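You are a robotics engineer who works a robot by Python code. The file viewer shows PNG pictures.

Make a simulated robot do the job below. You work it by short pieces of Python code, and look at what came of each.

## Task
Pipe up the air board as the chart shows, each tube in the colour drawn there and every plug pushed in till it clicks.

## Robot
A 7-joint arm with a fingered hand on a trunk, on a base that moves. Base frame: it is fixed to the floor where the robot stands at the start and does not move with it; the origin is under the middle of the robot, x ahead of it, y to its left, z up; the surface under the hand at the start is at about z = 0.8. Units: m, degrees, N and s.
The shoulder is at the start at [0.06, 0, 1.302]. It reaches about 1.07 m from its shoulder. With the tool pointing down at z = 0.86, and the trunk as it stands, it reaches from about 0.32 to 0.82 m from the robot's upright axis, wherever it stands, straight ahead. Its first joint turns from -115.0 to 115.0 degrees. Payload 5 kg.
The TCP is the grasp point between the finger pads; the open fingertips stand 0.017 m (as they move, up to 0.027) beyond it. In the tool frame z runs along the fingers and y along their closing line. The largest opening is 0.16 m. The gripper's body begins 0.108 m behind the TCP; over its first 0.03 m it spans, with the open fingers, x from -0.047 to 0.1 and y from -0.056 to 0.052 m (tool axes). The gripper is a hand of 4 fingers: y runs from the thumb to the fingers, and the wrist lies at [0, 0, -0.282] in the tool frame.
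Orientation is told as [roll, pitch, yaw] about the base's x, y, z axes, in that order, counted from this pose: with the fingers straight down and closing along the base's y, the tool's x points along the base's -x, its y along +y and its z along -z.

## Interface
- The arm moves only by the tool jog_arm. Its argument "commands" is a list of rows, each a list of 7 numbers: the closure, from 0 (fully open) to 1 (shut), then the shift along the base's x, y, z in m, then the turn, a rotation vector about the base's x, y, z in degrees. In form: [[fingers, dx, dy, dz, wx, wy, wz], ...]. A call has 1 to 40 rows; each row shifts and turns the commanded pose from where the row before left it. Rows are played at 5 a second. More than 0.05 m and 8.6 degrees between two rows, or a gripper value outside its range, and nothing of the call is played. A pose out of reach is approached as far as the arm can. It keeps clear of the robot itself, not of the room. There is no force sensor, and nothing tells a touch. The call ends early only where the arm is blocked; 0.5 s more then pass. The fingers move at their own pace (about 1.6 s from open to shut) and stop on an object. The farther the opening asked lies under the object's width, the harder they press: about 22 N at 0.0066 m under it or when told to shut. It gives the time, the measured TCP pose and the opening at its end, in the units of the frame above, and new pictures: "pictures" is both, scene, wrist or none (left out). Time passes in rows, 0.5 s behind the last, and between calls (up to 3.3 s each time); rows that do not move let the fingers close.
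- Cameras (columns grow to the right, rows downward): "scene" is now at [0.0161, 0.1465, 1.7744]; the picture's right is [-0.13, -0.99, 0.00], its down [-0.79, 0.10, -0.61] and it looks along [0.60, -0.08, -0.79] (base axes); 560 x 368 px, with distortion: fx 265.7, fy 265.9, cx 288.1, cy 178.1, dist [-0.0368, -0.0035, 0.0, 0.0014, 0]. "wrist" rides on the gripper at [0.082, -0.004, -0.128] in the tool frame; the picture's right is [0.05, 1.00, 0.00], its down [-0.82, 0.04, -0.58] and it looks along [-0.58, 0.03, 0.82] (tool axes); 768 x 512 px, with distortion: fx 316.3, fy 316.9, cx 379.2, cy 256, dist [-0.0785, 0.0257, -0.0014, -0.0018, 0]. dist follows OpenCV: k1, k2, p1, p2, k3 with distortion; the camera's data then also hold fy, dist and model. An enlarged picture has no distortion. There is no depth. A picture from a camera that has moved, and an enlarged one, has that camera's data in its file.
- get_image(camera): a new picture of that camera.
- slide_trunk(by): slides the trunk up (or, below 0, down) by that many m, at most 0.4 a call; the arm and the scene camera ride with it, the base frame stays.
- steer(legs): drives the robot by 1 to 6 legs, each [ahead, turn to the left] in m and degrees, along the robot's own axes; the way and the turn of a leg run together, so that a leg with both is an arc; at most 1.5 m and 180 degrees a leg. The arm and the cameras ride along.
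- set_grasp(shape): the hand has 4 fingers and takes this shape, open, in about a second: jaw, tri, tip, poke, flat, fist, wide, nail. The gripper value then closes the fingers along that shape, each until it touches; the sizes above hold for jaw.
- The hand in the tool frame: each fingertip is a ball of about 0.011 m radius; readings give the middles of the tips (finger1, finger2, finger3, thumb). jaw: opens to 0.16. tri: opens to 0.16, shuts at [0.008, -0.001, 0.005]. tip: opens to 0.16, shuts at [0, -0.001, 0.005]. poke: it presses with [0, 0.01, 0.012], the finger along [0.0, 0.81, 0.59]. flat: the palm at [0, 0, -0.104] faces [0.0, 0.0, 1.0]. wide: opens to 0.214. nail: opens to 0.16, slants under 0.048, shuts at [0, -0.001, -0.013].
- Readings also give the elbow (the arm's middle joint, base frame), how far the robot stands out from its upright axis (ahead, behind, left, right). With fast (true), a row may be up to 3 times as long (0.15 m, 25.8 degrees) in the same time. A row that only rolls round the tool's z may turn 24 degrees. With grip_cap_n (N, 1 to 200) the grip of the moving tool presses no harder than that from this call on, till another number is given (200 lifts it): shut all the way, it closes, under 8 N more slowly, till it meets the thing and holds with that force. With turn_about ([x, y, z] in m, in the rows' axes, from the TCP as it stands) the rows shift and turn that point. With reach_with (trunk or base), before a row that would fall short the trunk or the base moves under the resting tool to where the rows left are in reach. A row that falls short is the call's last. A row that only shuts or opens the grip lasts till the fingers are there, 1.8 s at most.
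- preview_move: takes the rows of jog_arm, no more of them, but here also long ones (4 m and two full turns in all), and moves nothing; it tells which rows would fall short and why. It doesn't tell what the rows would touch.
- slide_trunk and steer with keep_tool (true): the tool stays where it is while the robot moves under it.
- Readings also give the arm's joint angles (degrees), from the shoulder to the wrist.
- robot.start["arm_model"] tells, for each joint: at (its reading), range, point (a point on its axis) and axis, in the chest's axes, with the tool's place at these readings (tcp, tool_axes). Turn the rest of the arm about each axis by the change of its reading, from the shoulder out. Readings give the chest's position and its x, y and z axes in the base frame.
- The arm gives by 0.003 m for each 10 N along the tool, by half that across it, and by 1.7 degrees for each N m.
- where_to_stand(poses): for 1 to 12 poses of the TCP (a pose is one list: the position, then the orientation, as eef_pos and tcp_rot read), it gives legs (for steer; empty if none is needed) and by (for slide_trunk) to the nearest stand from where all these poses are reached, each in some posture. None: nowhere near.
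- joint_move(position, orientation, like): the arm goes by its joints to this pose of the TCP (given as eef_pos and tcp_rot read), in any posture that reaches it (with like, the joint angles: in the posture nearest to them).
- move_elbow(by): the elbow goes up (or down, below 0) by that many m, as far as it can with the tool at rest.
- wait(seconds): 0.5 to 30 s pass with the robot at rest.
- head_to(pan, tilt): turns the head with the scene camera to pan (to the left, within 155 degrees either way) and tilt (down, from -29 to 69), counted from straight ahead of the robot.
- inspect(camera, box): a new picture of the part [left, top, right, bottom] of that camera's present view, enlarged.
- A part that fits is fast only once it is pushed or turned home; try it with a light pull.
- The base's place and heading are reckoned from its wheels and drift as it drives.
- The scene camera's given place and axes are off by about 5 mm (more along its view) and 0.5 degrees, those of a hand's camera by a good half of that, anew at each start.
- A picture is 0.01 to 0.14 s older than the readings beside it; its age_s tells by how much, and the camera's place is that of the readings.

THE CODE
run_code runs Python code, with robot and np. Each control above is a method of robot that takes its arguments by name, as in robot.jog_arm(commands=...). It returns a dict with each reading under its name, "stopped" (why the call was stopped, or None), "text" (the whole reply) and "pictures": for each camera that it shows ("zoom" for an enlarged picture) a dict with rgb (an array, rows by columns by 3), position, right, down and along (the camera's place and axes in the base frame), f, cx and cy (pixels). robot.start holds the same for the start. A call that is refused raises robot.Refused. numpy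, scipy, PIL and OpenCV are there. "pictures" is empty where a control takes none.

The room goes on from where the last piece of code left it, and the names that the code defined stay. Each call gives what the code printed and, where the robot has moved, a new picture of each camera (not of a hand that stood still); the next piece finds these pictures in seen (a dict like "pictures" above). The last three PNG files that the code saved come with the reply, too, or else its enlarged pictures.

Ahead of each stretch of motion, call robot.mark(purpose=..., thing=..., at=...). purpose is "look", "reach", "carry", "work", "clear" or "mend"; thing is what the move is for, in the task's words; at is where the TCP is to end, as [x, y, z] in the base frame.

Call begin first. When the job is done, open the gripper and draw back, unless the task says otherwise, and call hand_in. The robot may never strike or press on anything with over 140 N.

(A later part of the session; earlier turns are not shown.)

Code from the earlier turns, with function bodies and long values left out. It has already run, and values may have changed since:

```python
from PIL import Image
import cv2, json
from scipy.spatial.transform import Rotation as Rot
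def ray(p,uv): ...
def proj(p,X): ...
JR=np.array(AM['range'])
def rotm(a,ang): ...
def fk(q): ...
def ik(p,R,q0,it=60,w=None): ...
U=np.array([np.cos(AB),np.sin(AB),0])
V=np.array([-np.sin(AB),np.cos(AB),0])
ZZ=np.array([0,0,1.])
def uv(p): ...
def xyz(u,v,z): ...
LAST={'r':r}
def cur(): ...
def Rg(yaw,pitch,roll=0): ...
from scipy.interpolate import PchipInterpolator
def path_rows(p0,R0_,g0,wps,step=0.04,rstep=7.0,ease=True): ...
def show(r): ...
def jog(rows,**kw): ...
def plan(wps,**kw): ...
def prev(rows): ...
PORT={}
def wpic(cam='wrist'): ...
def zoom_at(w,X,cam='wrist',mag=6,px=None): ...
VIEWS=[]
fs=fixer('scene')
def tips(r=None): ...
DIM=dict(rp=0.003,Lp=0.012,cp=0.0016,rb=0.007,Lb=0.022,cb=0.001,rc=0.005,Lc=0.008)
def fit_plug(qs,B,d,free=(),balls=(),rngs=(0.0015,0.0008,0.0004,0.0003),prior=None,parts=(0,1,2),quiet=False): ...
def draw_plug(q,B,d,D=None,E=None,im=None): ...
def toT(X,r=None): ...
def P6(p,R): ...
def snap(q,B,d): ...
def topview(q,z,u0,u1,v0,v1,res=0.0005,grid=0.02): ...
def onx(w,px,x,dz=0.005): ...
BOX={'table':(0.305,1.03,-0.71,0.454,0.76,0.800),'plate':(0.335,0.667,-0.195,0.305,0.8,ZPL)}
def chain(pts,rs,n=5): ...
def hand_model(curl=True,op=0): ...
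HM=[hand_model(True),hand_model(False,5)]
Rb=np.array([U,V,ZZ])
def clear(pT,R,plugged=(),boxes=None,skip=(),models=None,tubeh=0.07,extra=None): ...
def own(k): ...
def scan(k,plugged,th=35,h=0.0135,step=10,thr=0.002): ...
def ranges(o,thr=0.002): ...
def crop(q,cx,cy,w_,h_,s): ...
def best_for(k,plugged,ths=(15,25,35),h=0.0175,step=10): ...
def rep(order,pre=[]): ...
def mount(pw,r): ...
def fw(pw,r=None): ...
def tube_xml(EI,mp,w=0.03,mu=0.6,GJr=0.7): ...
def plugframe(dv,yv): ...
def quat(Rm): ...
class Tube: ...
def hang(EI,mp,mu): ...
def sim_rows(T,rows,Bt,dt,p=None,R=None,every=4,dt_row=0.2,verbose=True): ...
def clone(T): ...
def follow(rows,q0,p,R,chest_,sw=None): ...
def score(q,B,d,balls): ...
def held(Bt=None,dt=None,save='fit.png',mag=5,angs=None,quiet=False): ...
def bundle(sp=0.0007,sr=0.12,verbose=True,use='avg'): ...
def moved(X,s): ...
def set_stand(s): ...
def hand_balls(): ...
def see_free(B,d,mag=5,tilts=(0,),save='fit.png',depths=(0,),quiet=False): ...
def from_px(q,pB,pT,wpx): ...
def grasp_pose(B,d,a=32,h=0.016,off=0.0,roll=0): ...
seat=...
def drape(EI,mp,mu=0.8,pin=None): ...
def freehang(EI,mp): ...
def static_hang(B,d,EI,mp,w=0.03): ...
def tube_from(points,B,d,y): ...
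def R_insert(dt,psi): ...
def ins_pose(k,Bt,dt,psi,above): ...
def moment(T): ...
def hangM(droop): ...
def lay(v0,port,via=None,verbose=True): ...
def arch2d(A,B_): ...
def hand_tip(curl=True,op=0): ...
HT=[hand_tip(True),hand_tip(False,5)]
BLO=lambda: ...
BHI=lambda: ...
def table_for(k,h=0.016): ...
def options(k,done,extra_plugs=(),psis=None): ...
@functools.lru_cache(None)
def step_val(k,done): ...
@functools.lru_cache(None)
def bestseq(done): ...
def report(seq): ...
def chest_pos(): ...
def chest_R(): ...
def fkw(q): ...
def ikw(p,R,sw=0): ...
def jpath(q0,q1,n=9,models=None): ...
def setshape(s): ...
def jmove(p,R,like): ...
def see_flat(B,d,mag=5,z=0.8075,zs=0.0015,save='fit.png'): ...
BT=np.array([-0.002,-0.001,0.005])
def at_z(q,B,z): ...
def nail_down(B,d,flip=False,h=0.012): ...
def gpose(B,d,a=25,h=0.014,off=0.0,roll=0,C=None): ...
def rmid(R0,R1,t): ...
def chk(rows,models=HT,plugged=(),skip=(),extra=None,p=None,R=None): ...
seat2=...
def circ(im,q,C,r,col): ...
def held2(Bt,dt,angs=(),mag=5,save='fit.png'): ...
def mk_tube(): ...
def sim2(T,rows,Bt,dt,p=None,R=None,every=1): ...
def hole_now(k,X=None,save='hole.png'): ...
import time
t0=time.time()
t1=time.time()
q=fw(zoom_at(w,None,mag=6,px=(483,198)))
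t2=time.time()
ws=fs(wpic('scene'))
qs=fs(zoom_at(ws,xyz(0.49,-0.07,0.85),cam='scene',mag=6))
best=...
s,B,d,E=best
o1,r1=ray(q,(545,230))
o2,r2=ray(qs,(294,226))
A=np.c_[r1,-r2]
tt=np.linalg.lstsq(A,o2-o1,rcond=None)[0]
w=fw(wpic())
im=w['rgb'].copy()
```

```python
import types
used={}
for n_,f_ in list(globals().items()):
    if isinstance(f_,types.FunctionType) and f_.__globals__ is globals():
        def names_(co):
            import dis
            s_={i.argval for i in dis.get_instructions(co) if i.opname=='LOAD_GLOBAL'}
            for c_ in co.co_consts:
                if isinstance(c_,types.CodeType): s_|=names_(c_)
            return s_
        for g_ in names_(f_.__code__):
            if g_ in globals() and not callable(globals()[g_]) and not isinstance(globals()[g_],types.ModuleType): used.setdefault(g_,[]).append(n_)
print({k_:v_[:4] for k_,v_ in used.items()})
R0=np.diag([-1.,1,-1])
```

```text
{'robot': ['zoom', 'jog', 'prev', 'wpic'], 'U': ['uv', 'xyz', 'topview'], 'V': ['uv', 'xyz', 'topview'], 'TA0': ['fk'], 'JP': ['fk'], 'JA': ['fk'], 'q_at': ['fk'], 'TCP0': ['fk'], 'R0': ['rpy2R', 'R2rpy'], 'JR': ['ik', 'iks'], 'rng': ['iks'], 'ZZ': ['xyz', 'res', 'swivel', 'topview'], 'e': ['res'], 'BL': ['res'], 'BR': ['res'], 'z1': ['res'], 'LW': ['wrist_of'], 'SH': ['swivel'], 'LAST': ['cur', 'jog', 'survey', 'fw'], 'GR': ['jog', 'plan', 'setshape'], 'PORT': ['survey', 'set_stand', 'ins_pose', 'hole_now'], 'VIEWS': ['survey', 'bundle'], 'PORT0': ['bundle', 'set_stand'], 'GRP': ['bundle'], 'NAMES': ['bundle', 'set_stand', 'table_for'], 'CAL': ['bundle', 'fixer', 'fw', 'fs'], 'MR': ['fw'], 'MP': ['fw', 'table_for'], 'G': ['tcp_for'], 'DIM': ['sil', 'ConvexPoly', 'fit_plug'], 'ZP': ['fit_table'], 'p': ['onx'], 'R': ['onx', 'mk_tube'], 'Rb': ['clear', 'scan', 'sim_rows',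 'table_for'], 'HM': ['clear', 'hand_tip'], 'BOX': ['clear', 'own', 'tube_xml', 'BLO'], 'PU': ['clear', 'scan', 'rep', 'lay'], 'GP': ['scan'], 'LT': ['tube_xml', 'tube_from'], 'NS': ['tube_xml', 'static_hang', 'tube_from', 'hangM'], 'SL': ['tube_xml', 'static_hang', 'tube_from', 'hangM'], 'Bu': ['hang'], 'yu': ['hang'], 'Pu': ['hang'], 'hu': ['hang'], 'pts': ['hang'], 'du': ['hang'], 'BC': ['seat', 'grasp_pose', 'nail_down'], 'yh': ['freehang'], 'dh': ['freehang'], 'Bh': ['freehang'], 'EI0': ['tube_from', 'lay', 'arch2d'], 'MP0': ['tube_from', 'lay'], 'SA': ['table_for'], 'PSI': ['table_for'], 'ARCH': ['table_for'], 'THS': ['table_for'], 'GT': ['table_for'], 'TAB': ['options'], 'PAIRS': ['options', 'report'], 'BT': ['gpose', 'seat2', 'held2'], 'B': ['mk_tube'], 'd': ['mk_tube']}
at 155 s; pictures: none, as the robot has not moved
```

```python
def rpy2R(r,_R0=np.diag([-1.,1,-1])): return Rot.from_euler('xyz',r,degrees=True).as_matrix()@_R0
def R2rpy(R,_R0=np.diag([-1.,1,-1])): return Rot.from_matrix(R@_R0.T).as_euler('xyz',degrees=True)
w=fw(wpic());q=fw(zoom_at(w,None,mag=6,px=(483,198)))
B,d=from_px(q,(420,250),(545,228),150)
los=B-q['position'];los/=np.linalg.norm(los);ax=np.cross(d,-los);ax/=np.linalg.norm(ax);dd=rotm(ax,np.radians(35))@d
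B,d,D_,E_=fit_plug([q],B,dd,rngs=(0.002,0.001,0.0005,0.0003),quiet=True);print(score(q,B,d,()),uv(B),uv(d))
print('heading',np.degrees(np.arctan2(-d[1],-d[0])),'droop',np.degrees(np.arcsin(-d[2])))
Image.fromarray(cv2.resize(draw_plug(qs,B,d),None,fx=1.5,fy=1.5)).save('b.png')
# earlier picture, fitted with the right pose
v_=VIEWS[-1];w0=fw(v_['pic'],v_['r']);pp=np.array(v_['r']['eef_pos']);RR=rpy2R(v_['r']['tcp_rot'])
def upz(w,box,mag=5):
    l,t_,r_,b_=box;K=np.array([[w['f'],0,w['cx']],[0,w.get('fy',w['f']),w['cy']],[0,0,1]]);K2=np.array([[w['f']*mag,0,(w['cx']-l)*mag],[0,w['f']*mag,(w['cy']-t_)*mag],[0,0,1]])
    m1,m2=cv2.initUndistortRectifyMap(K,np.array(w['dist'],float),None,K2,((r_-l)*mag,(b_-t_)*mag),cv2.CV_32FC1)
    o_=dict(w);o_.update(rgb=cv2.remap(w['rgb'],m1,m2,cv2.INTER_CUBIC),f=K2[0,0],cx=K2[0,2],cy=K2[1,2],dist=None);o_.pop('fy',None);return o_
q0=upz(w0,(300,160,450,290))
for a_ in (50,60,70):
    dd=RR@np.array([np.sin(np.radians(a_)),0,np.cos(np.radians(a_))]);b_=snap(q0,pp+RR@BT+0.016*dd,dd)
    b_,dd,D_,E_=fit_plug([q0],b_,dd,balls=[(pp+RR@np.array([-0.002,0.0133,0.006]),0.011),(pp+RR@np.array([-0.002,-0.0174,0.0024]),0.0128)],quiet=True)
    seat2(RR.T@(b_-pp),RR.T@dd)
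Image.fromarray(draw_plug(q0,b_,dd,None,E_[0])).save('a.png')
```

```text
105.62423049230432 [ 0.4631 -0.0642  0.8551] [-0.9128  0.3422  0.2231]
heading -2.5527534009704205 droop -12.88878375938415
a 58.8 skew 1.0 h 17.3 offset [-2.9 -0.3  4.7]
a 58.9 skew 1.0 h 17.3 offset [-3.  -0.3  4.9]
a 58.9 skew 1.0 h 17.3 offset [-2.9 -0.3  4.8]
at 155 s; pictures: b.png, a.png
```

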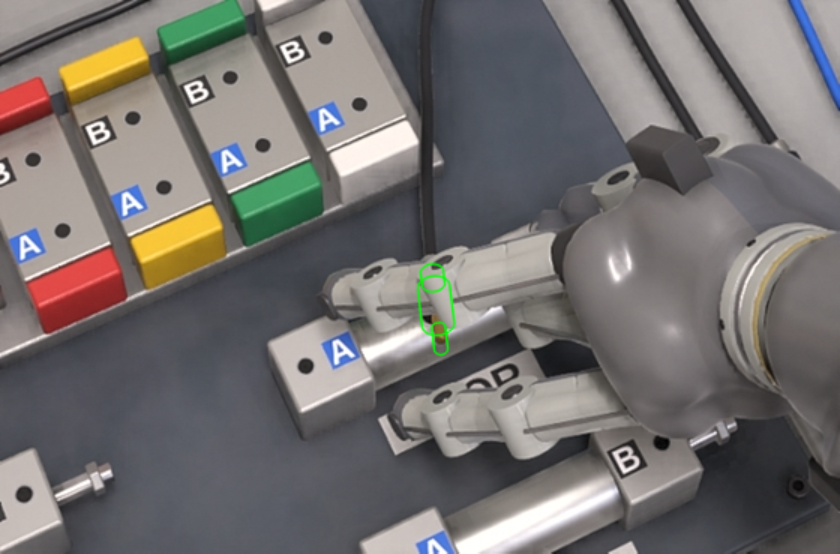

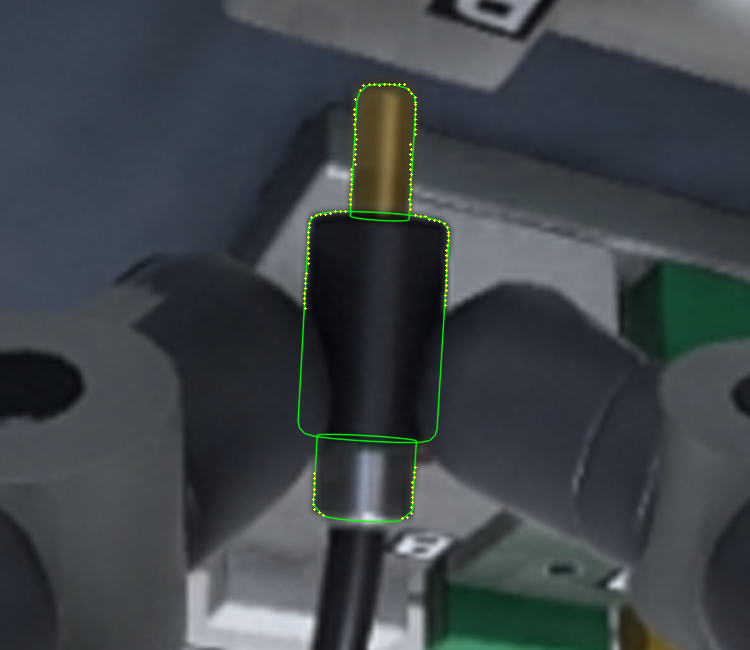

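```python
n_=np.cross(d,V);n_/=np.linalg.norm(n_);n_*=np.sign(n_[2]);print('tangent normal',uv(n_))
def nail_pose(B,d,n_,dyaw=0,h=0.012,depth=0.0107):
    x=rotm(n_,np.radians(dyaw))@d;z=-n_;R=np.array([x,np.cross(z,x),z]).T
    return B-h*d-R@np.array([-0.003,-0.0005,-depth]),R
for dy in (0,6,10,14,20):
    pn,Rn=nail_pose(B,d,n_,dy)
    print(dy,uv(pn),R2rpy(Rn).round(1),clear(uv(pn),Rn,skip=[('thumb','doorbar'),('f2','doorbar')],models=HM))
    for nm in ('f1','f3','thumb','f2'):
        print('   ',nm,clear(uv(pn),Rn,models=[{nm:H_[nm]} for H_ in HM],skip=[('thumb','doorbar'),('f2','doorbar')]))
print(ik(pn-chest_pos(),Rn,np.array(LAST['r']['joint angles'])))
```

```text
tangent normal [ 0.2374 -0.      0.9714]
0 [ 0.4689 -0.0668  0.8427] [-4.8 12.9 -2.6] (np.float64(-0.012320692219230536), 'f3', 'fcap')
    f1 (np.float64(0.008067769638170146), 'f1', 'doorA')
    f3 (np.float64(-0.012320692219230536), 'f3', 'fcap')
    thumb (np.float64(0.0014989689501342923), 'thumb', 'doorB')
    f2 (np.float64(6.878396081790548e-05), 'f2', 'doorA')
6 [ 0.4688 -0.0671  0.8427] [-3.4 13.3  3.6] (np.float64(-0.004892527184400527), 'f3', 'fcap')
    f1 (np.float64(0.00986698024846149), 'f1', 'doorA')
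    f3 (np.float64(-0.004892527184400527), 'f3', 'fcap')
    thumb (np.float64(0.00030296504811765275), 'thumb', 'doorB')
    f2 (np.float64(0.0006158605807046781), 'f2', 'doorA')
10 [ 0.4687 -0.0673  0.8427] [-2.4 13.5  7.7] (np.float64(-0.00040686818995838876), 'thumb', 'doorB')
    f1 (np.float64(0.010340300266250163), 'f1', 'doorA')
    f3 (np.float64(0.0021327991488525075), 'f3', 'fcap')
    thumb (np.float64(-0.00040686818995838876), 'thumb', 'doorB')
    f2 (np.float64(0.0005675148409776038), 'f2', 'doorA')
14 [ 0.4686 -0.0675  0.8427] [-1.5 13.7 11.8] (np.float64(-0.001052361031644555), 'thumb', 'doorB')
    f1 (np.float64(0.009711154872830306), 'f1', 'doorA')
    f3 (np.float64(0.007826566755900941), 'f3', 'plate')
    thumb (np.float64(-0.001052361031644555), 'thumb', 'doorB')
    f2 (np.float64(0.0012032339478269013), 'f2', 'doorA')
20 [ 0.4685 -0.0678  0.8428] [-0.  13.7 18. ] (np.float64(-0.0019059147875563152), 'thumb', 'doorB')
    f1 (np.float64(0.011349615492802724), 'f1', 'doorA')
    f3 (np.float64(0.005175609013991523), 'f3', 'doorA')
    thumb (np.float64(-0.0019059147875563152), 'thumb', 'doorB')
    f2 (np.float64(0.0022240202407171647), 'f2', 'doorA')
(array([ -37.2483,   67.2904,  -24.804 ,  112.9339,   48.7994,   33.7963, -149.2722]), True)
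at 155 s; pictures: none, as the robot has not moved
```

```python
pn,Rn=nail_pose(B,d,n_,10)
robot.mark(purpose='mend',thing='black tube plug that slipped onto the door cylinder',at=list(map(float,pn)))
p,R=cur();ph=pn+0.022*n_
rows=path_rows(p,R,0,[(0.5*(p+ph)+[0,0,0.018],rmid(R,Rn,0.55),0.7),(ph,Rn,0.86)],rstep=6.5);t=prev(rows);chk(rows,models=HM)
if 'every row' in t:
    setshape('nail');r=jog(rows,grip_cap_n=12)
    B,d,q=see_free(B,d,mag=5,tilts=(-8,0,8));print(np.array(r['fingertips']))
    seat(toT(B),cur()[1].T@d)
```

```text
10 rows: every row is in reach
fingertips at the last pose, as now bent (base frame): [[0.429, 0.172, 0.863], [0.47, 0.088, 0.859], [0.486, 0.182, 0.85], [0.473, 0.071, 0.861]]
24 25 26 27 28 28 25 19 11 3 ('f3', 'fcap')
t 159.0 stop None uvz [ 0.4731 -0.0677  0.8656] rot [-2.4, 13.6, 7.9] open 0.0258 q [-39.7, 65.4, -27.6, 113.9, 47.6, 37.1, -139.6] chest [0.0508, 0.0009, 1.3639]
score 99 B [ 0.465  -0.0652  0.8558] d [-0.9161  0.3364  0.2179] yaw -2.2 droop -12.6
[[ 0.0302  0.1236 -0.0143]
 [-0.0008  0.0222 -0.0119]
 [-0.0298  0.124  -0.0141]
 [ 0.0005 -0.026  -0.0146]]
a 89.6 skew 9.8 h 9.4 offset [-0.4  1.1 25.7]
at 159 s; pictures: scene, wrist, fit.png
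```

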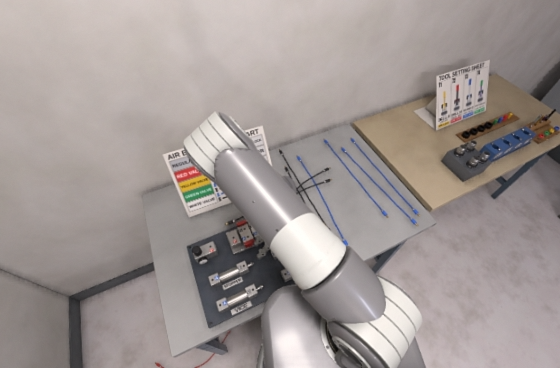

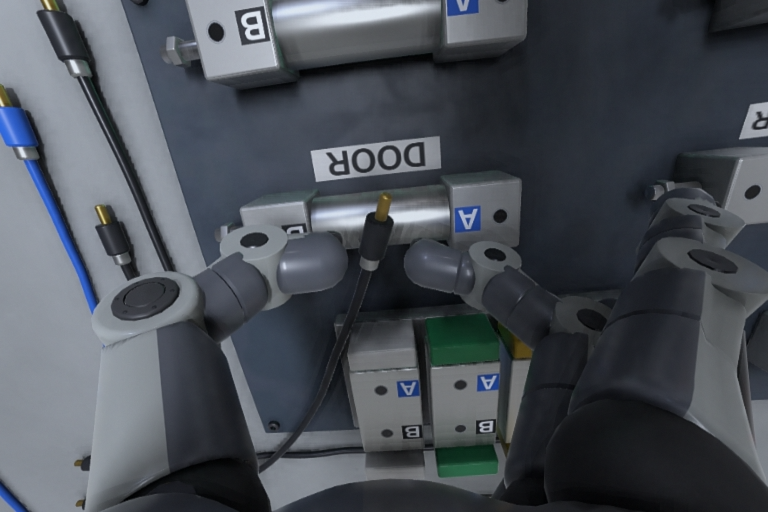

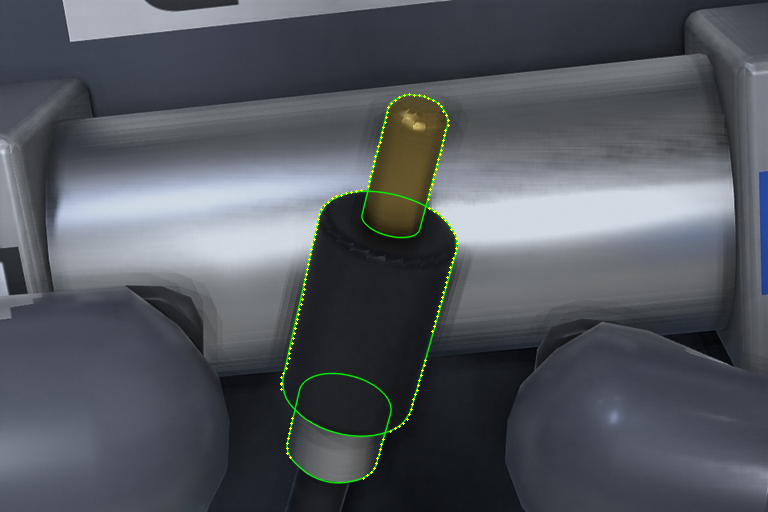

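```python
n_=np.cross(d,V);n_/=np.linalg.norm(n_);n_*=np.sign(n_[2])
pn,Rn=nail_pose(B,d,n_,9,depth=0.0105)
p,R=cur()
rows=plan([(pn,Rn,0.865)],step=0.009)+[[0.865,0,0,0,0,0,0],[1,0,0,0,0,0,0],[1,0,0,0,0,0,0]]
r=jog(rows,grip_cap_n=5);print(np.array(r['fingertips']))
if r['opening']>0.0135: r=jog([[1,0,0,0,0,0,0]]*2,grip_cap_n=5)
if 0.008<r['opening']<0.0135:
    r=jog([[1,*(0.008*n_),0,0,0],[1,*(0.008*n_),0,0,0],[1,-0.002,0,0.012,0,0,0]],grip_cap_n=5)
Bt,dt,B,d,q=held(angs=(80,90,100));seat(Bt,dt);print(uv(B))
p,R=cur()
rows=plan([(xyz(0.40,-0.20,0.895),Rg(5,5),1),(xyz(0.27,-0.39,0.85),Rg(14,0),1),(xyz(0.232,-0.42,0.80),Rg(16,0),1)],step=0.04);t=prev(rows);chk(rows,models=HM)
```

```text
t 161.0 stop None uvz [ 0.4714 -0.0676  0.8427] rot [-2.4, 13.1, 6.8] open 0.0112 q [-38.8, 67.8, -26.3, 112.7, 50.9, 35.2, -140.4] chest [0.0509, -0.0003, 1.3623]
[[ 0.0298  0.1235 -0.0147]
 [ 0.0001  0.0147 -0.0124]
 [-0.0302  0.1232 -0.0138]
 [-0.0001 -0.0189 -0.0134]]
t 162.1 stop None uvz [ 0.4726 -0.067   0.8716] rot [-2.4, 13.0, 6.9] open 0.0095 q [-39.9, 64.1, -27.9, 115.0, 48.0, 36.8, -139.3] chest [0.0508, -0.0004, 1.3623]
score 56 tool B [  9.3   1.  -11.4] d [ 0.9899  0.1339 -0.0458] a 92.7 world d [-0.9115  0.3171  0.2619]
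a 92.7 skew 7.7 h 12.3 offset [0.1 0.5 3.5]
[ 0.4665 -0.0644  0.8847]
13 rows: every row is in reach
fingertips at the last pose, as now bent (base frame): [[0.295, -0.239, 0.797], [0.348, -0.314, 0.811], [0.353, -0.223, 0.797], [0.357, -0.345, 0.813]]
15 14 27 27 30 32 41 51 55 44 31 20 29 ('f3', 'doorA')
at 164 s; pictures: scene, wrist, fit.png
```

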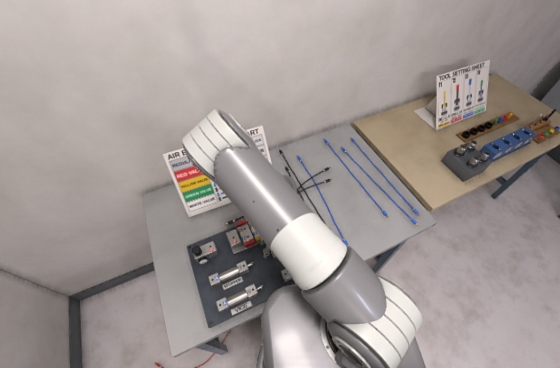

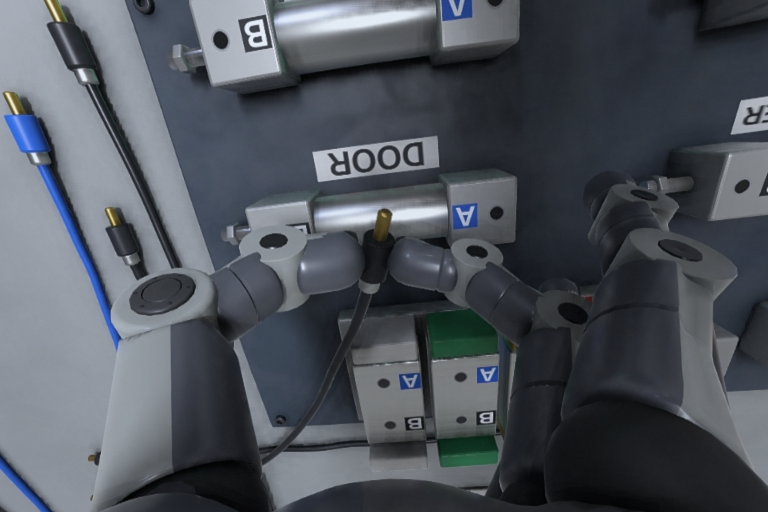

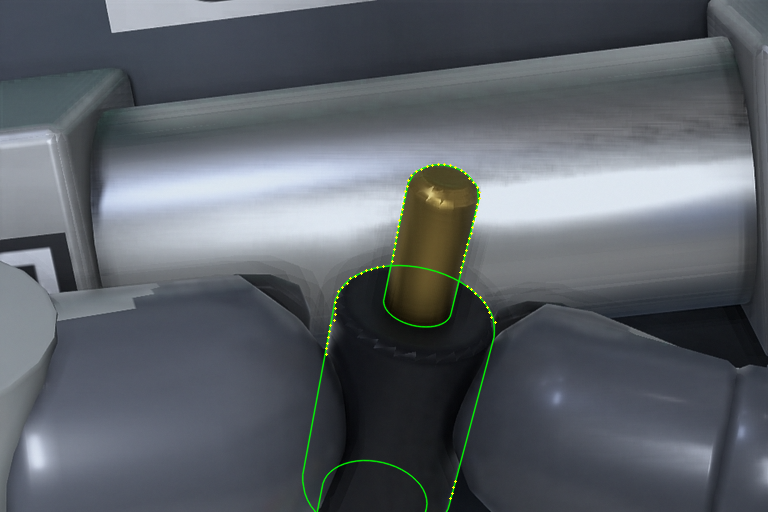

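```python
robot.mark(purpose='mend',thing='black tube plug to the front edge for an end-on grip',at=list(map(float,xyz(0.232,-0.42,0.80))))
r=jog(rows,grip_cap_n=5)
if r['opening']>0.007 and not r['stopped']:
    r=setshape('tip');show(r)
    dd=xyz(-np.cos(np.radians(28)),0,-np.sin(np.radians(28)))
    B,d,q=see_free(xyz(0.23,-0.42,0.778),dd,mag=4,tilts=(-15,0,15))
```

```text
t 167.1 stop None uvz [ 0.2311 -0.4199  0.8004] rot [-0.2, -0.2, 15.9] open 0.0094 q [54.1, 67.3, 0.4, 113.6, 14.4, -1.3, -173.6] chest [0.0488, -0.0015, 1.362]
t 168.1 stop None uvz [ 0.2329 -0.4199  0.7999] rot [-0.2, -0.1, 15.9] open 0.1564 q [53.8, 67.3, 0.2, 113.5, 14.5, -1.1, -173.6] chest [0.0499, -0.0009, 1.3632]
score 147 B [ 0.2301 -0.438   0.7786] d [-0.9048 -0.2059 -0.3726] yaw 30.8 droop 21.9
at 168 s; pictures: scene, wrist, fit.png
```

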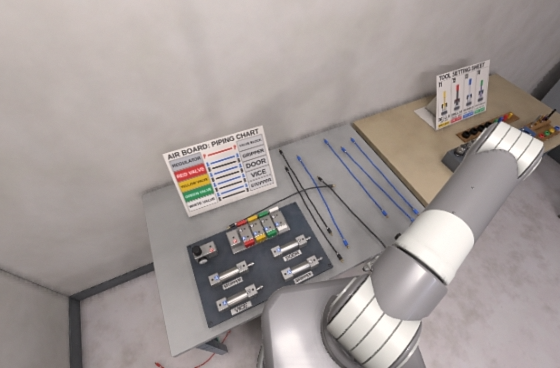

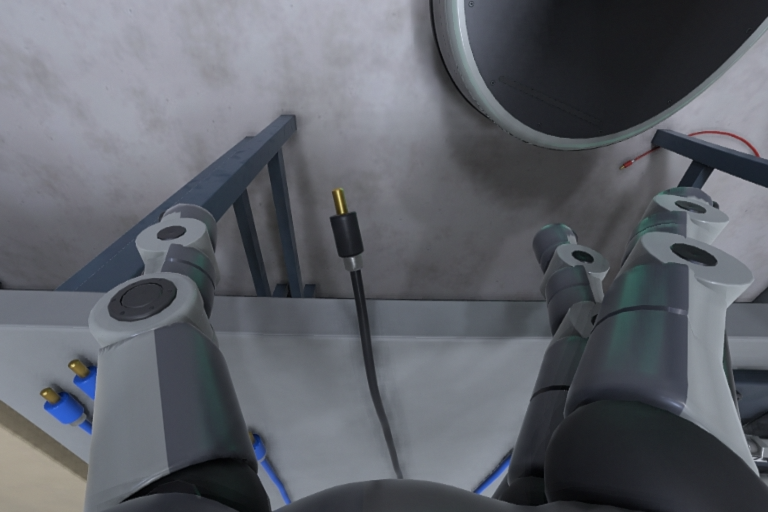

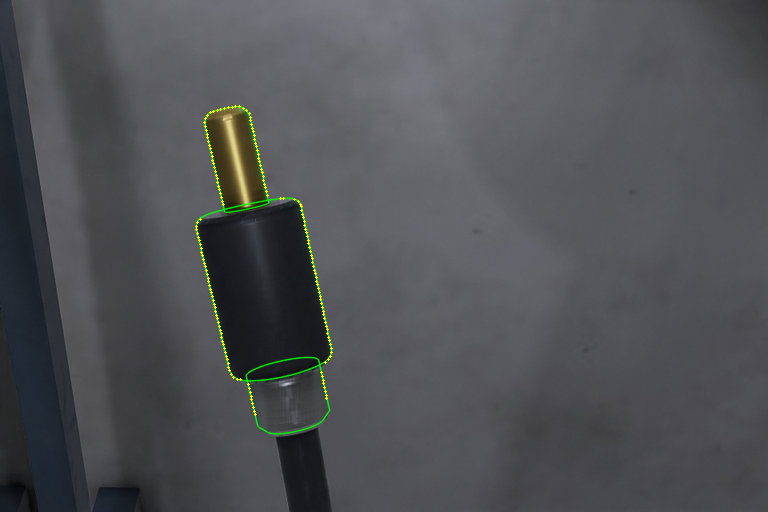

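```python
for a in (22,25,28):
    for roll in (-5,0,5,10):
        pg,Rgp=gpose(B,d,a,h=0.016,roll=roll);c=clear(uv(pg),Rgp,models=HT)
        p,R=cur();rows=plan([(0.5*(p+pg)+[0,0,0.002],rmid(R,Rgp,0.35),0.65),(pg,Rgp,0.85)],rstep=6.5)
        print(a,roll,R2rpy(Rgp).round(0),'%.4f %s %s'%c,follow(rows,LAST['r']['joint angles'],p,R,chest_pos())[-1].round(0),robot.preview_move(commands=rows)['text'][:100].split('\n')[0])
print(robot.start['arm_model']['joints'] if 'joints' in robot.start['arm_model'] else JR)
```

```text
22 -5 [-7. 46. 24.] -0.0055 f3 table [  -7.   96.  -39.   89.    9.   45. -154.    1.] every row is in reach
22 0 [-0. 46. 31.] -0.0013 f3 table [  -4.   95.  -37.   87.    5.   47. -157.    1.] every row is in reach
22 5 [ 7. 46. 37.] 0.0031 f3 table [  -2.   94.  -36.   86.    1.   49. -161.    1.] every row is in reach
22 10 [13. 45. 44.] -0.0019 thumb table [   1.   93.  -34.   84.   -2.   52. -165.    1.] every row is in reach
25 -5 [-6. 43. 25.] -0.0025 f3 table [  -6.   94.  -38.   91.   11.   41. -155.    1.] every row is in reach
25 0 [ 0. 43. 31.] 0.0024 f3 table [  -3.   93.  -36.   90.    7.   43. -158.    1.] every row is in reach
25 5 [ 6. 43. 37.] 0.0056 f3 table [   0.   92.  -35.   88.    3.   46. -162.    1.] every row is in reach
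25 10 [13. 42. 43.] 0.0006 thumb table [   3.   91.  -33.   86.   -1.   49. -166.    1.] every row is in reach
28 -5 [-6. 40. 25.] 0.0012 f3 table [  -4.   91.  -37.   94.   13.   36. -156.    1.] every row is in reach
28 0 [ 0. 40. 31.] 0.0041 f3 table [  -1.   90.  -35.   92.    8.   39. -159.    1.] every row is in reach
28 5 [ 6. 40. 37.] 0.0084 f3 table [   2.   90.  -33.   90.    4.   42. -163.    1.] every row is in reach
28 10 [12. 39. 42.] 0.0031 thumb table [   5.   89.  -31.   88.   -0.   45. -166.    1.] every row is in reach
[[-112.  112.]
 [ -18.  155.]
 [-147.  147.]
 [   2.  147.]
 [-164.  164.]
 [-164.  164.]
 [-172.  172.]]
at 168 s; pictures: scene, wrist
```

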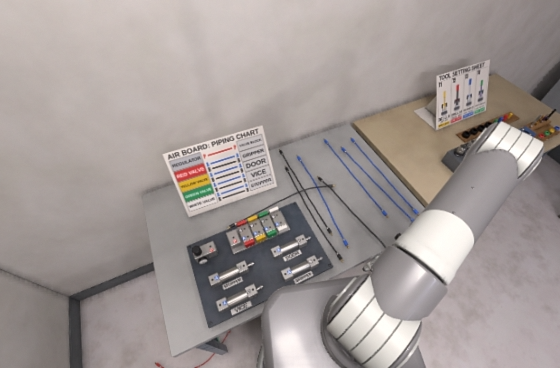

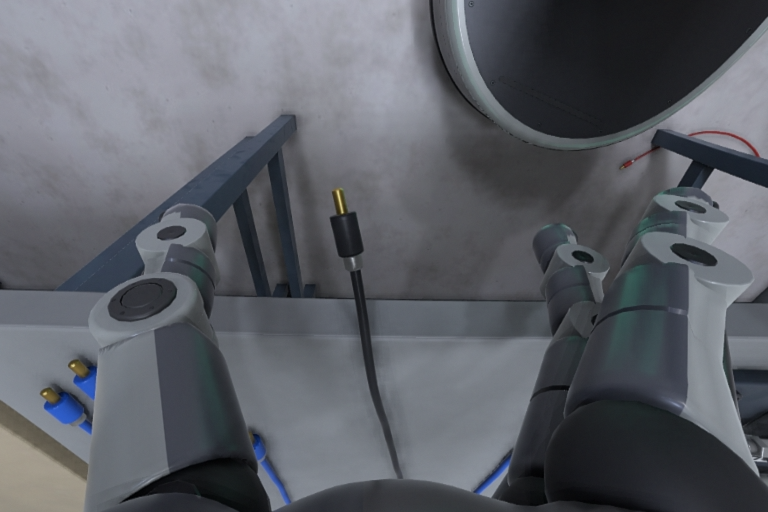

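```python
pg,Rgp=gpose(B,d,25,h=0.016,roll=5,off=-0.0003)
robot.mark(purpose='reach',thing='black tube, near plug',at=list(map(float,pg)))
p,R=cur();rows=plan([(0.3*p+0.7*pg+[0,0,0.002],rmid(R,Rgp,0.35),0.65),(pg,Rgp,0.86)],rstep=6.5);t=prev(rows)
if 'every row' in t:
    r=jog(rows,grip_cap_n=12);print(np.array(r['fingertips']))
    for i in range(2):
        B,d,q=see_free(B,d,mag=6,tilts=(0,));Bt=toT(B);dt=cur()[1].T@d;seat2(Bt,dt)
    rr=robot.inspect(camera='wrist',box=[310,170,438,255]);print({k:v for k,v in rr.items() if k!='pictures'},{k:v for k,v in rr['pictures']['zoom'].items() if k!='rgb'})
```

```text
9 rows: every row is in reach
fingertips at the last pose, as now bent (base frame): [[0.293, -0.244, 0.828], [0.316, -0.263, 0.792], [0.329, -0.214, 0.79], [0.416, -0.415, 0.778]]
t 170.6 stop None uvz [ 0.2462 -0.4337  0.789 ] rot [6.5, 43.0, 37.1] open 0.0385 q [6.8, 88.1, -26.8, 87.4, -14.0, 45.1, -150.2] chest [0.0495, -0.0008, 1.3639]
[[ 0.0308  0.1211 -0.0116]
 [ 0.0004  0.024   0.0059]
 [-0.0297  0.1238 -0.015 ]
 [-0.0001 -0.0372  0.004 ]]
score 130 B [ 0.2287 -0.4361  0.7791] d [-0.9261 -0.1819 -0.3305] yaw 29.1 droop 19.3
a 27.3 skew 1.8 h 16.5 offset [ 0.4  1.7 -0.3]
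score 133 B [ 0.2288 -0.4347  0.7779] d [-0.9406 -0.103  -0.3235] yaw 24.2 droop 18.9
a 27.2 skew 6.4 h 16.7 offset [-0.9  1.7  0.2]
{'stopped': None, 'text': '5.95 times; it has an f, cx and cy of its own', '5.95 times; it has an f, cx and cy of its own': ''} {'position': array([ 0.3994, -0.3347,  0.9384]), 'right': array([-0.5682,  0.8144,  0.1183]), 'down': array([ 0.8042,  0.58  , -0.1303]), 'along': array([-0.1748,  0.0211, -0.9843]), 'f': 1882.8, 'cx': 414.7, 'cy': 516.2, 'age_s': 0.122}
at 174 s; pictures: scene, wrist, fit.png
```

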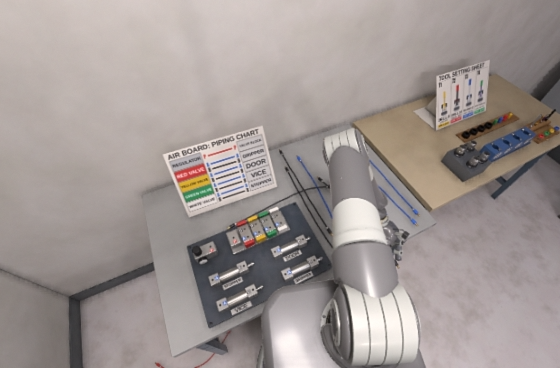

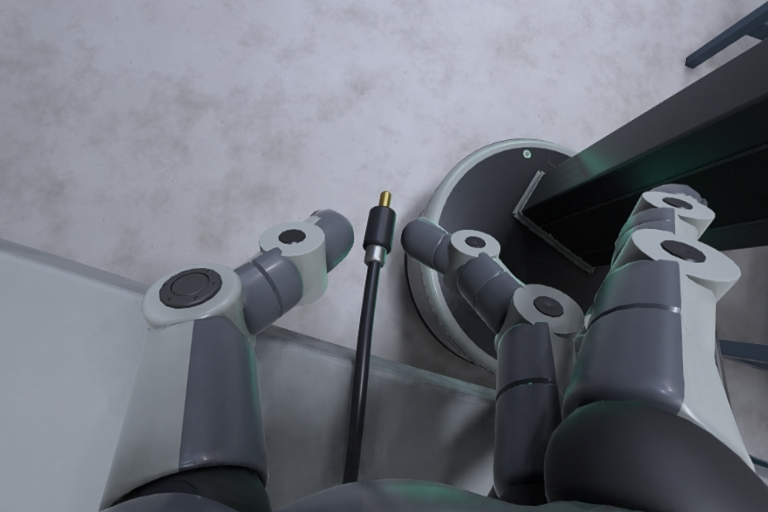

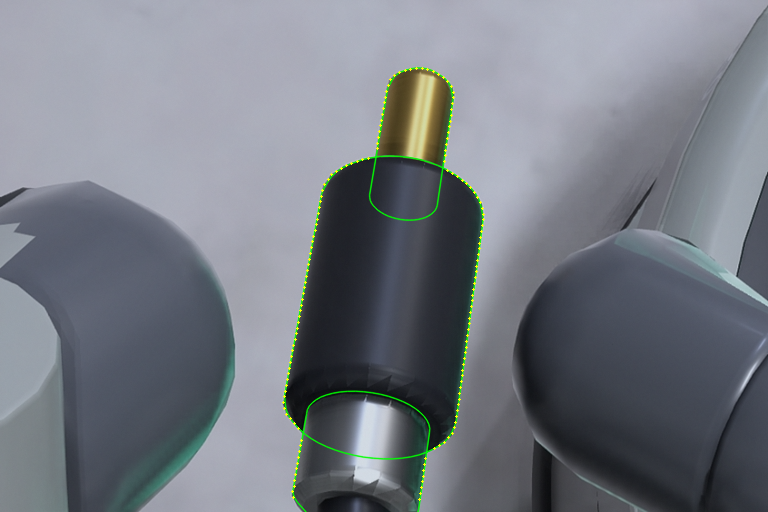

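```python
for i in range(2):
    B,d,q=see_free(B,d,mag=5,tilts=(0,));Bt=toT(B);dt=cur()[1].T@d;seat2(Bt,dt)
z=robot.inspect(camera='scene',box=[215,130,440,278])['pictures']['zoom'];Image.fromarray(z['rgb']).save('b.png')
```

```text
score 132 B [ 0.229  -0.4342  0.7773] d [-0.9384 -0.0888 -0.334 ] yaw 23.4 droop 19.5
a 26.4 skew 7.1 h 16.7 offset [-1.4  1.8  0.4]
score 133 B [ 0.229  -0.4342  0.7773] d [-0.9384 -0.0888 -0.3339] yaw 23.4 droop 19.5
a 26.5 skew 7.1 h 16.7 offset [-1.3  1.8  0.4]
at 174 s; pictures: fit.png, b.png
```

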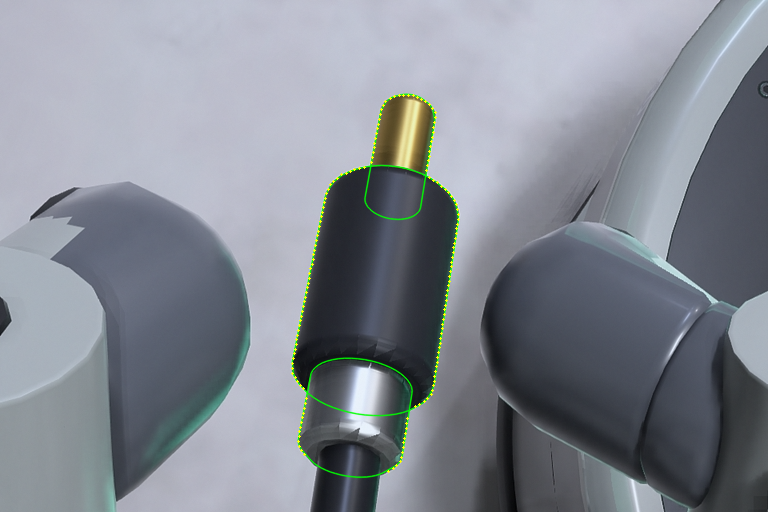

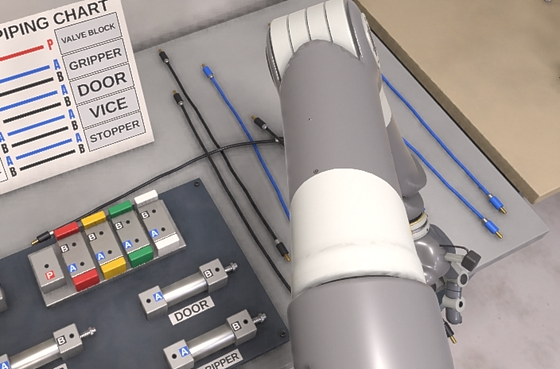

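```python
BOXP=[300,150,454,253]
def pinch_balls():
    T=tips();R=cur()[1];o=R@np.array([-0.002,0,0]);return [(T[1]+o,0.0110),(T[3]+o,0.0128)]
def track(Bt,dt,box=None,rngs=(0.0012,0.0006,0.0003,0.0003),verbose=True,dosnap=True):
    q=fw(robot.inspect(camera='wrist',box=box or BOXP)['pictures']['zoom']);p,R=cur();balls=pinch_balls()
    B=p+R@Bt;d=R@dt
    if dosnap: B=snap(q,B,d)
    B,d,D_,E_=fit_plug([q],B,d,balls=balls,rngs=rngs,quiet=True);s=score(q,B,d,balls)
    Bt=R.T@(B-p);dt=R.T@d;h=(Bt-BT)@dt;off=Bt-h*dt-BT;n=np.cross([0,1,0],dt)
    if verbose: print('t %.1f sc %.0f a %.1f skew %.1f h %.2f off %.2f y %.2f open %.4f'%(LAST['r']['clock'],s,np.degrees(np.arctan2(dt[0],dt[2])),np.degrees(np.arcsin(dt[1])),h*1e3,off@n*1e3,off[1]*1e3,LAST['r']['opening']))
    q['E']=E_[0];return Bt,dt,B,d,q,s,off@n
def wait(s_):
    r=robot.wait(seconds=s_);LAST['r']=r;return r
pg,Rgp=gpose(B,d,26.5,h=0.016,roll=8,off=0.0);print(clear(uv(pg),Rgp,models=HT))
rows=plan([(pg,Rgp,0.87)],rstep=5)
r=jog(rows,grip_cap_n=5)
Bt,dt,B,d,q,s,off=track(toT(B),cur()[1].T@d)
r=jog([[1,0,0,0,0,0,0]],grip_cap_n=5)
for i in range(9):
    Bt,dt,B,d,q,s,off=track(Bt,dt)
    if abs(off)>0.003: break
    wait(1.0)
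print(np.array(LAST['r']['fingertips']))
Image.fromarray(draw_plug(q,B,d,None,q['E'])).save('fit.png')
```

```text
(np.float64(0.001041208069651077), 'f3', 'table')
t 174.5 stop None uvz [ 0.2475 -0.433   0.7876] rot [10.3, 43.6, 33.5] open 0.0216 q [10.7, 89.4, -25.8, 81.4, -14.8, 54.6, -153.4] chest [0.0497, -0.0013, 1.3638]
t 174.5 sc 118 a 25.7 skew 0.9 h 16.93 off 0.13 y 0.92 open 0.0216
t 175.8 stop None uvz [ 0.2471 -0.4329  0.7877] rot [10.3, 43.6, 33.5] open 0.0075 q [10.6, 89.3, -25.8, 81.5, -14.8, 54.4, -153.4] chest [0.0497, -0.0008, 1.3638]
t 175.8 sc 68 a 25.5 skew -0.0 h 16.61 off 0.37 y 2.27 open 0.0075
t 176.8 sc 66 a 25.5 skew 0.0 h 16.62 off 0.39 y 2.31 open 0.0075
t 177.8 sc 66 a 25.5 skew 0.0 h 16.61 off 0.41 y 2.31 open 0.0075
t 178.8 sc 66 a 25.5 skew 0.0 h 16.62 off 0.38 y 2.31 open 0.0075
t 179.8 sc 66 a 25.5 skew 0.0 h 16.62 off 0.39 y 2.31 open 0.0075
t 180.8 sc 66 a 25.5 skew 0.0 h 16.61 off 0.40 y 2.31 open 0.0075
t 181.8 sc 66 a 25.5 skew 0.0 h 16.61 off 0.40 y 2.31 open 0.0075
t 182.8 sc 66 a 25.5 skew 0.0 h 16.61 off 0.40 y 2.31 open 0.0075
t 183.8 sc 66 a 25.5 skew 0.0 h 16.61 off 0.41 y 2.31 open 0.0075
[[ 0.03    0.1064  0.0002]
 [-0.0005  0.0164  0.0064]
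 [-0.0298  0.1011  0.0003]
 [-0.0002 -0.0172  0.0043]]
at 185 s; pictures: scene, wrist, fit.png
```

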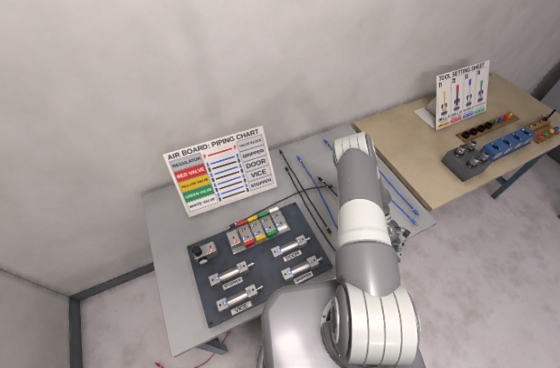

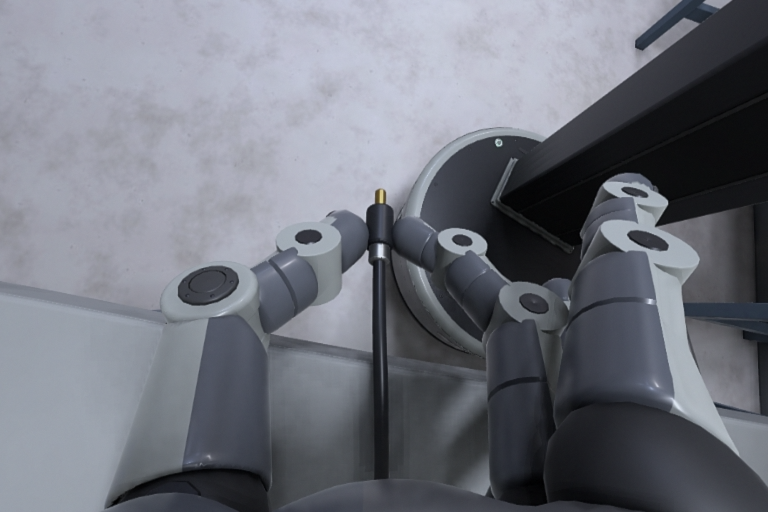

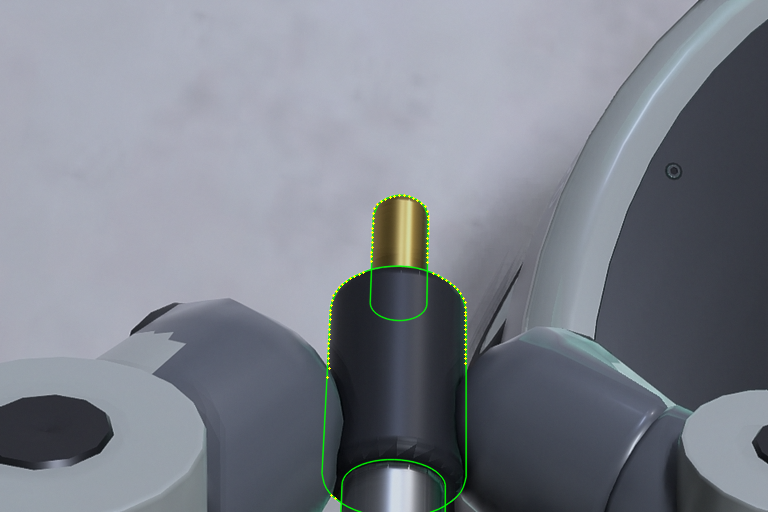

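```python
BOXP=[300,165,454,268]
robot.mark(purpose='carry',thing='black tube plug to DOOR port B',at=list(map(float,PORT['doorB']+[0,0,0.03])))
p,R=cur()
r=jog(plan([(p+0.06*ZZ+0.012*U,R,1)],step=0.025),grip_cap_n=5)
log=[]
stop=False
for cap in (5,10,20):
    if cap!=5: r=robot.jog_arm(commands=[[1,0,0,0,0,0,0]],grip_cap_n=cap);LAST['r']=r
    print('cap',cap,np.array(LAST['r']['fingertips'])[[1,3]].tolist())
    for i in range(4):
        Bt,dt,B,d,q,s,off=track(Bt,dt)
        if abs(off)>0.0022: stop=True;break
        if i<3: wait(0.8)
    if stop: break
Image.fromarray(draw_plug(q,B,d,None,q['E'])).save('fit.png')
if stop:
    r=jog(plan([(p,R,1)],step=0.03),grip_cap_n=5);Bt,dt,B,d,q,s,off=track(Bt,dt)
```

```text
t 186.1 stop None uvz [ 0.2586 -0.4327  0.8486] rot [10.1, 43.5, 33.5] open 0.0075 q [9.1, 81.2, -26.4, 88.2, -16.7, 55.9, -154.7] chest [0.0496, -0.0007, 1.3638]
cap 5 [[-0.0005, 0.0164, 0.0064], [-0.0002, -0.0172, 0.0043]]
t 186.1 sc 78 a 28.3 skew -0.0 h 16.48 off 0.56 y 2.31 open 0.0075
t 187.3 sc 80 a 28.4 skew 0.0 h 16.52 off 0.52 y 2.31 open 0.0075
t 188.1 sc 80 a 28.4 skew 0.0 h 16.52 off 0.51 y 2.31 open 0.0075
t 188.9 sc 79 a 28.4 skew 0.0 h 16.51 off 0.54 y 2.31 open 0.0075
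cap 10 [[-0.0005, 0.0147, 0.0067], [0.0001, -0.0161, 0.0036]]
t 189.6 sc 74 a 28.4 skew -0.4 h 16.16 off 0.79 y 2.47 open 0.0075
t 190.6 sc 75 a 28.4 skew -0.4 h 16.15 off 0.80 y 2.47 open 0.0075
t 191.4 sc 75 a 28.4 skew -0.4 h 16.18 off 0.77 y 2.47 open 0.0075
t 192.2 sc 75 a 28.4 skew -0.4 h 16.17 off 0.78 y 2.47 open 0.0075
cap 20 [[0.0002, 0.0149, 0.0065], [0.0001, -0.0161, 0.0036]]
t 192.7 sc 74 a 28.6 skew -1.0 h 15.76 off 1.01 y 2.50 open 0.0078
t 193.8 sc 74 a 28.6 skew -1.0 h 15.76 off 1.01 y 2.50 open 0.0078
t 194.6 sc 73 a 28.6 skew -1.0 h 15.76 off 1.01 y 2.50 open 0.0078
t 195.4 sc 74 a 28.6 skew -1.0 h 15.76 off 1.01 y 2.50 open 0.0078
at 195 s; pictures: scene, wrist, fit.png
```

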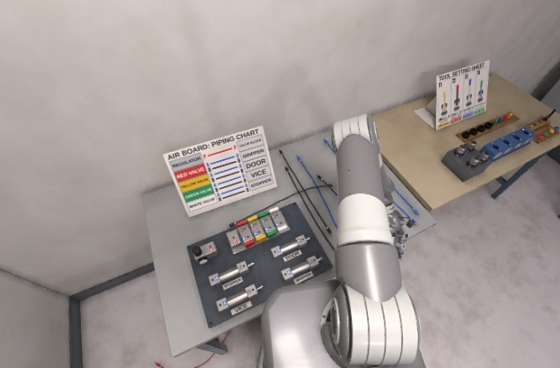

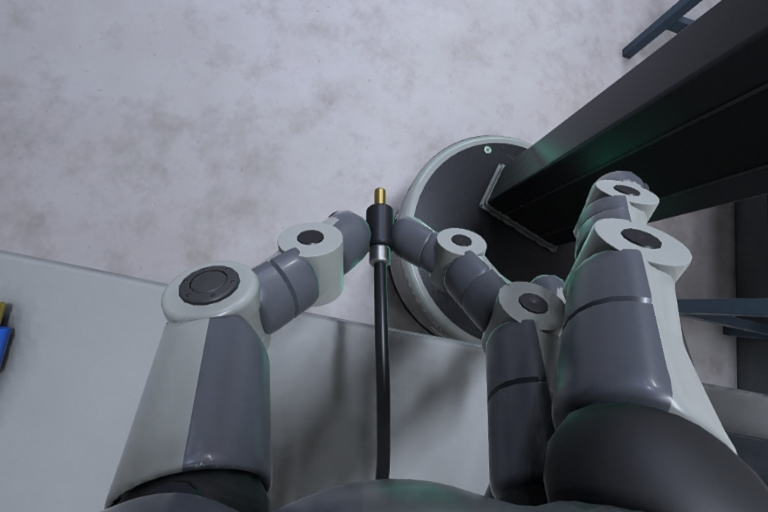

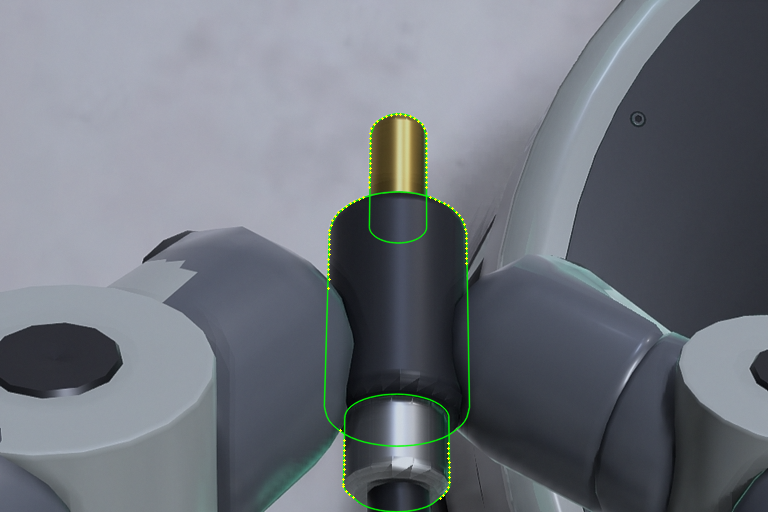

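```python
def pose_dr(B,head,droop,roll,Bt,dt):
    """held plug at B; the tube leaves toward uv heading head; droop 90 = pin straight down; roll 0 = closing line level, +90 = finger side outside the bend"""
    hd=xyz(np.cos(np.radians(head)),np.sin(np.radians(head)),0);dl=np.radians(droop)
    d=-np.cos(dl)*hd-np.sin(dl)*ZZ;y=rotm(d,np.radians(-roll))@np.cross(ZZ,hd);n=np.cross(y,d)
    yt=np.array([0,1.,0])-dt[1]*dt;yt/=np.linalg.norm(yt)
    R=np.array([d,y,n]).T@np.array([dt,yt,np.cross(yt,dt)]);return B-R@Bt,R
def rows_via(keys,Bt,dt,g=1,step=0.04,rstep=7.5,nsub=4,p=None,R=None):
    """keys: list of (B,head,droop,roll) from the present one on"""
    K=np.array([np.r_[k[0],k[1:]] for k in keys],float);s=np.arange(len(K));f=PchipInterpolator(s,K)
    w_=[(*pose_dr(x[:3],*x[3:],Bt,dt),g) for x in f(np.linspace(0,len(K)-1,nsub*(len(K)-1)+1))[1:]]
    if p is None: p,R=cur()
    return path_rows(p,R,g,w_,step=step,rstep=rstep)
def state_dr(B,d,R):
    du=Rb@d;head=np.degrees(np.arctan2(-du[1],-du[0]));droop=np.degrees(np.arcsin(-du[2]))
    hd=xyz(np.cos(np.radians(head)),np.sin(np.radians(head)),0);y0=np.cross(ZZ,hd);roll=-np.degrees(np.arctan2(np.cross(y0,R[:,1])@d,y0@R[:,1]));return (B,head,droop,roll)
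p,R=cur();k0=state_dr(B,d,R);print(uv(k0[0]),k0[1:]);print(np.abs(pose_dr(*k0,Bt,dt)[1]-R).max())
def mk_tube(far=(0.70,-0.372)):
    Bu_=uv(B);return tube_from(np.array([[Bu_[0]+0.08,Bu_[1]+0.005,Bu_[2]+0.005],[Bu_[0]+0.22,-0.425,0.806],[0.57,-0.415,0.803],[far[0],far[1],0.807]]),Bu_,Rb@d,Rb@cur()[1][:,1])
Xh=PORT['doorB']+[0,-0.0018,0]
for name,keys in dict(late=[k0,(xyz(0.36,-0.29,0.895),-10,65,40),(Xh+[0,0,0.03],-40,90,85)],
                      early=[k0,(xyz(0.29,-0.36,0.87),0,30,65),(xyz(0.39,-0.24,0.90),-20,65,88),(Xh+[0,0,0.03],-40,90,85)],
                      earlyL=[k0,(xyz(0.29,-0.36,0.89),0,30,-50),(xyz(0.39,-0.24,0.92),-20,65,-88),(Xh+[0,0,0.03],-40,90,-90)]).items():
    rows=rows_via(keys,Bt,dt);print(name);prev(rows);chk(rows,skip=own('doorB'))
    print(follow(rows,LAST['r']['joint angles'],*cur(),chest_pos())[::4].round(0))
    P_=sim2(mk_tube(),rows,Bt,dt)
```

```text
[ 0.2411 -0.4333  0.8399] (np.float64(7.207700447846928), np.float64(17.358855196759546), np.float64(7.395365001197791))
1.1102230246251565e-16
late
13 rows: every row is in reach
fingertips at the last pose, as now bent (base frame): [[0.381, 0.045, 0.887], [0.473, 0.03, 0.895], [0.414, 0.088, 0.913], [0.501, 0.015, 0.896]]
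48 52 58 67 76 84 89 91 83 58 41 30 28 ('f1', 'gripbar')
[[  10.   78.  -25.   91.  -16.   54. -156.    1.]
 [  29.   58.   -6.  108.   -8.   39. -172.    1.]
 [  58.   58.   26.  122.  -19.   20. -172.    1.]
 [  50.   64.   29.  131.  -16.   -8. -168.    1.]]
hinge mNm [ 7.  7.  7.  7.  7.  6.  5.  3.  1. -1. -2. -5. -5. -5.]
other [ -3.  -5.  -6.  -8.  -9. -10. -12. -13. -13. -12. -12. -12. -12. -11.]
end [ 0.753 -0.353  0.806] [ 0.93 -0.07 -0.36] top [ 0.502 -0.206  0.984]
early
19 rows: would fall short: row 6, 7, 8, 9, 10 (row 6: joint 7 at its end (1 is at the shoulder); short by 0.01 m and 6.0 degrees; another posture of the arm reaches the last pose; with reach_with the robot looks for a place from which the rows are in reach)
fingertips at the last pose, as now bent (base frame): [[0.381, 0.045, 0.887], [0.473, 0.03, 0.895], [0.413, 0.089, 0.913], [0.5, 0.015, 0.896]]
46 42 40 38 38 39 41 46 53 62 71 80 87 92 80 65 46 31 28 ('f1', 'gripbar')
[[  11.   81.  -25.   87.  -18.   59. -159.    1.]
 [  44.   82.   17.   76.  -69.   92. -172.    0.]
 [  59.   91.   43.   75.  -90.  114. -172.    0.]
 [  75.   94.   62.   95.  -90.   98. -172.    0.]
 [  88.  101.   64.  123. -107.   66. -147.    1.]]
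hinge mNm [ 6.  5.  5.  4.  3.  2.  0. -1. -3. -4. -5. -6. -7. -7. -7. -7. -6. -6. -5. -5.]
other [ -3.  -4.  -5.  -6.  -7.  -8.  -8.  -9. -10. -10. -11. -11. -11. -11. -11. -11. -11. -12. -12. -12.]
end [ 0.759 -0.357  0.806] [ 0.93 -0.12 -0.36] top [ 0.506 -0.204  0.984]
earlyL
23 rows: every row is in reach
fingertips at the last pose, as now bent (base frame): [[0.592, 0.012, 0.887], [0.498, 0.019, 0.895], [0.563, -0.034, 0.913], [0.47, 0.031, 0.896]]
41 32 23 15 11 11 10 11 13 18 24 30 34 39 47 55 65 73 70 71 67 54 46 ('f3', 'table')
[[   7.   80.  -27.   90.  -15.   54. -151.    1.]
 [  -9.   78.  -34.  105.   -3.   38. -120.    1.]
 [ -26.   79.  -41.  111.   10.   36.  -95.    1.]
 [ -38.   80.  -46.  113.   20.   43.  -74.    1.]
 [ -48.   79.  -51.  114.   30.   51.  -54.    1.]
 [ -62.   80.  -54.  116.   45.   54.  -29.    1.]]
hinge mNm [ 7.  7.  7.  8.  8.  8.  9.  9. 10. 10. 10. 10.  9.  9.  9.  9.  8.  8.  7.  7.  7.  7.  7.  7.]
other [-2. -2. -1. -1. -0.  0.  1.  2.  3.  4.  5.  6.  7.  8.  9. 10. 11. 11. 10. 11. 11. 11. 11. 10.]
end [ 0.746 -0.346  0.806] [ 0.94 -0.01 -0.35] top [ 0.497 -0.207  0.985]
at 195 s; pictures: scene, wrist
```

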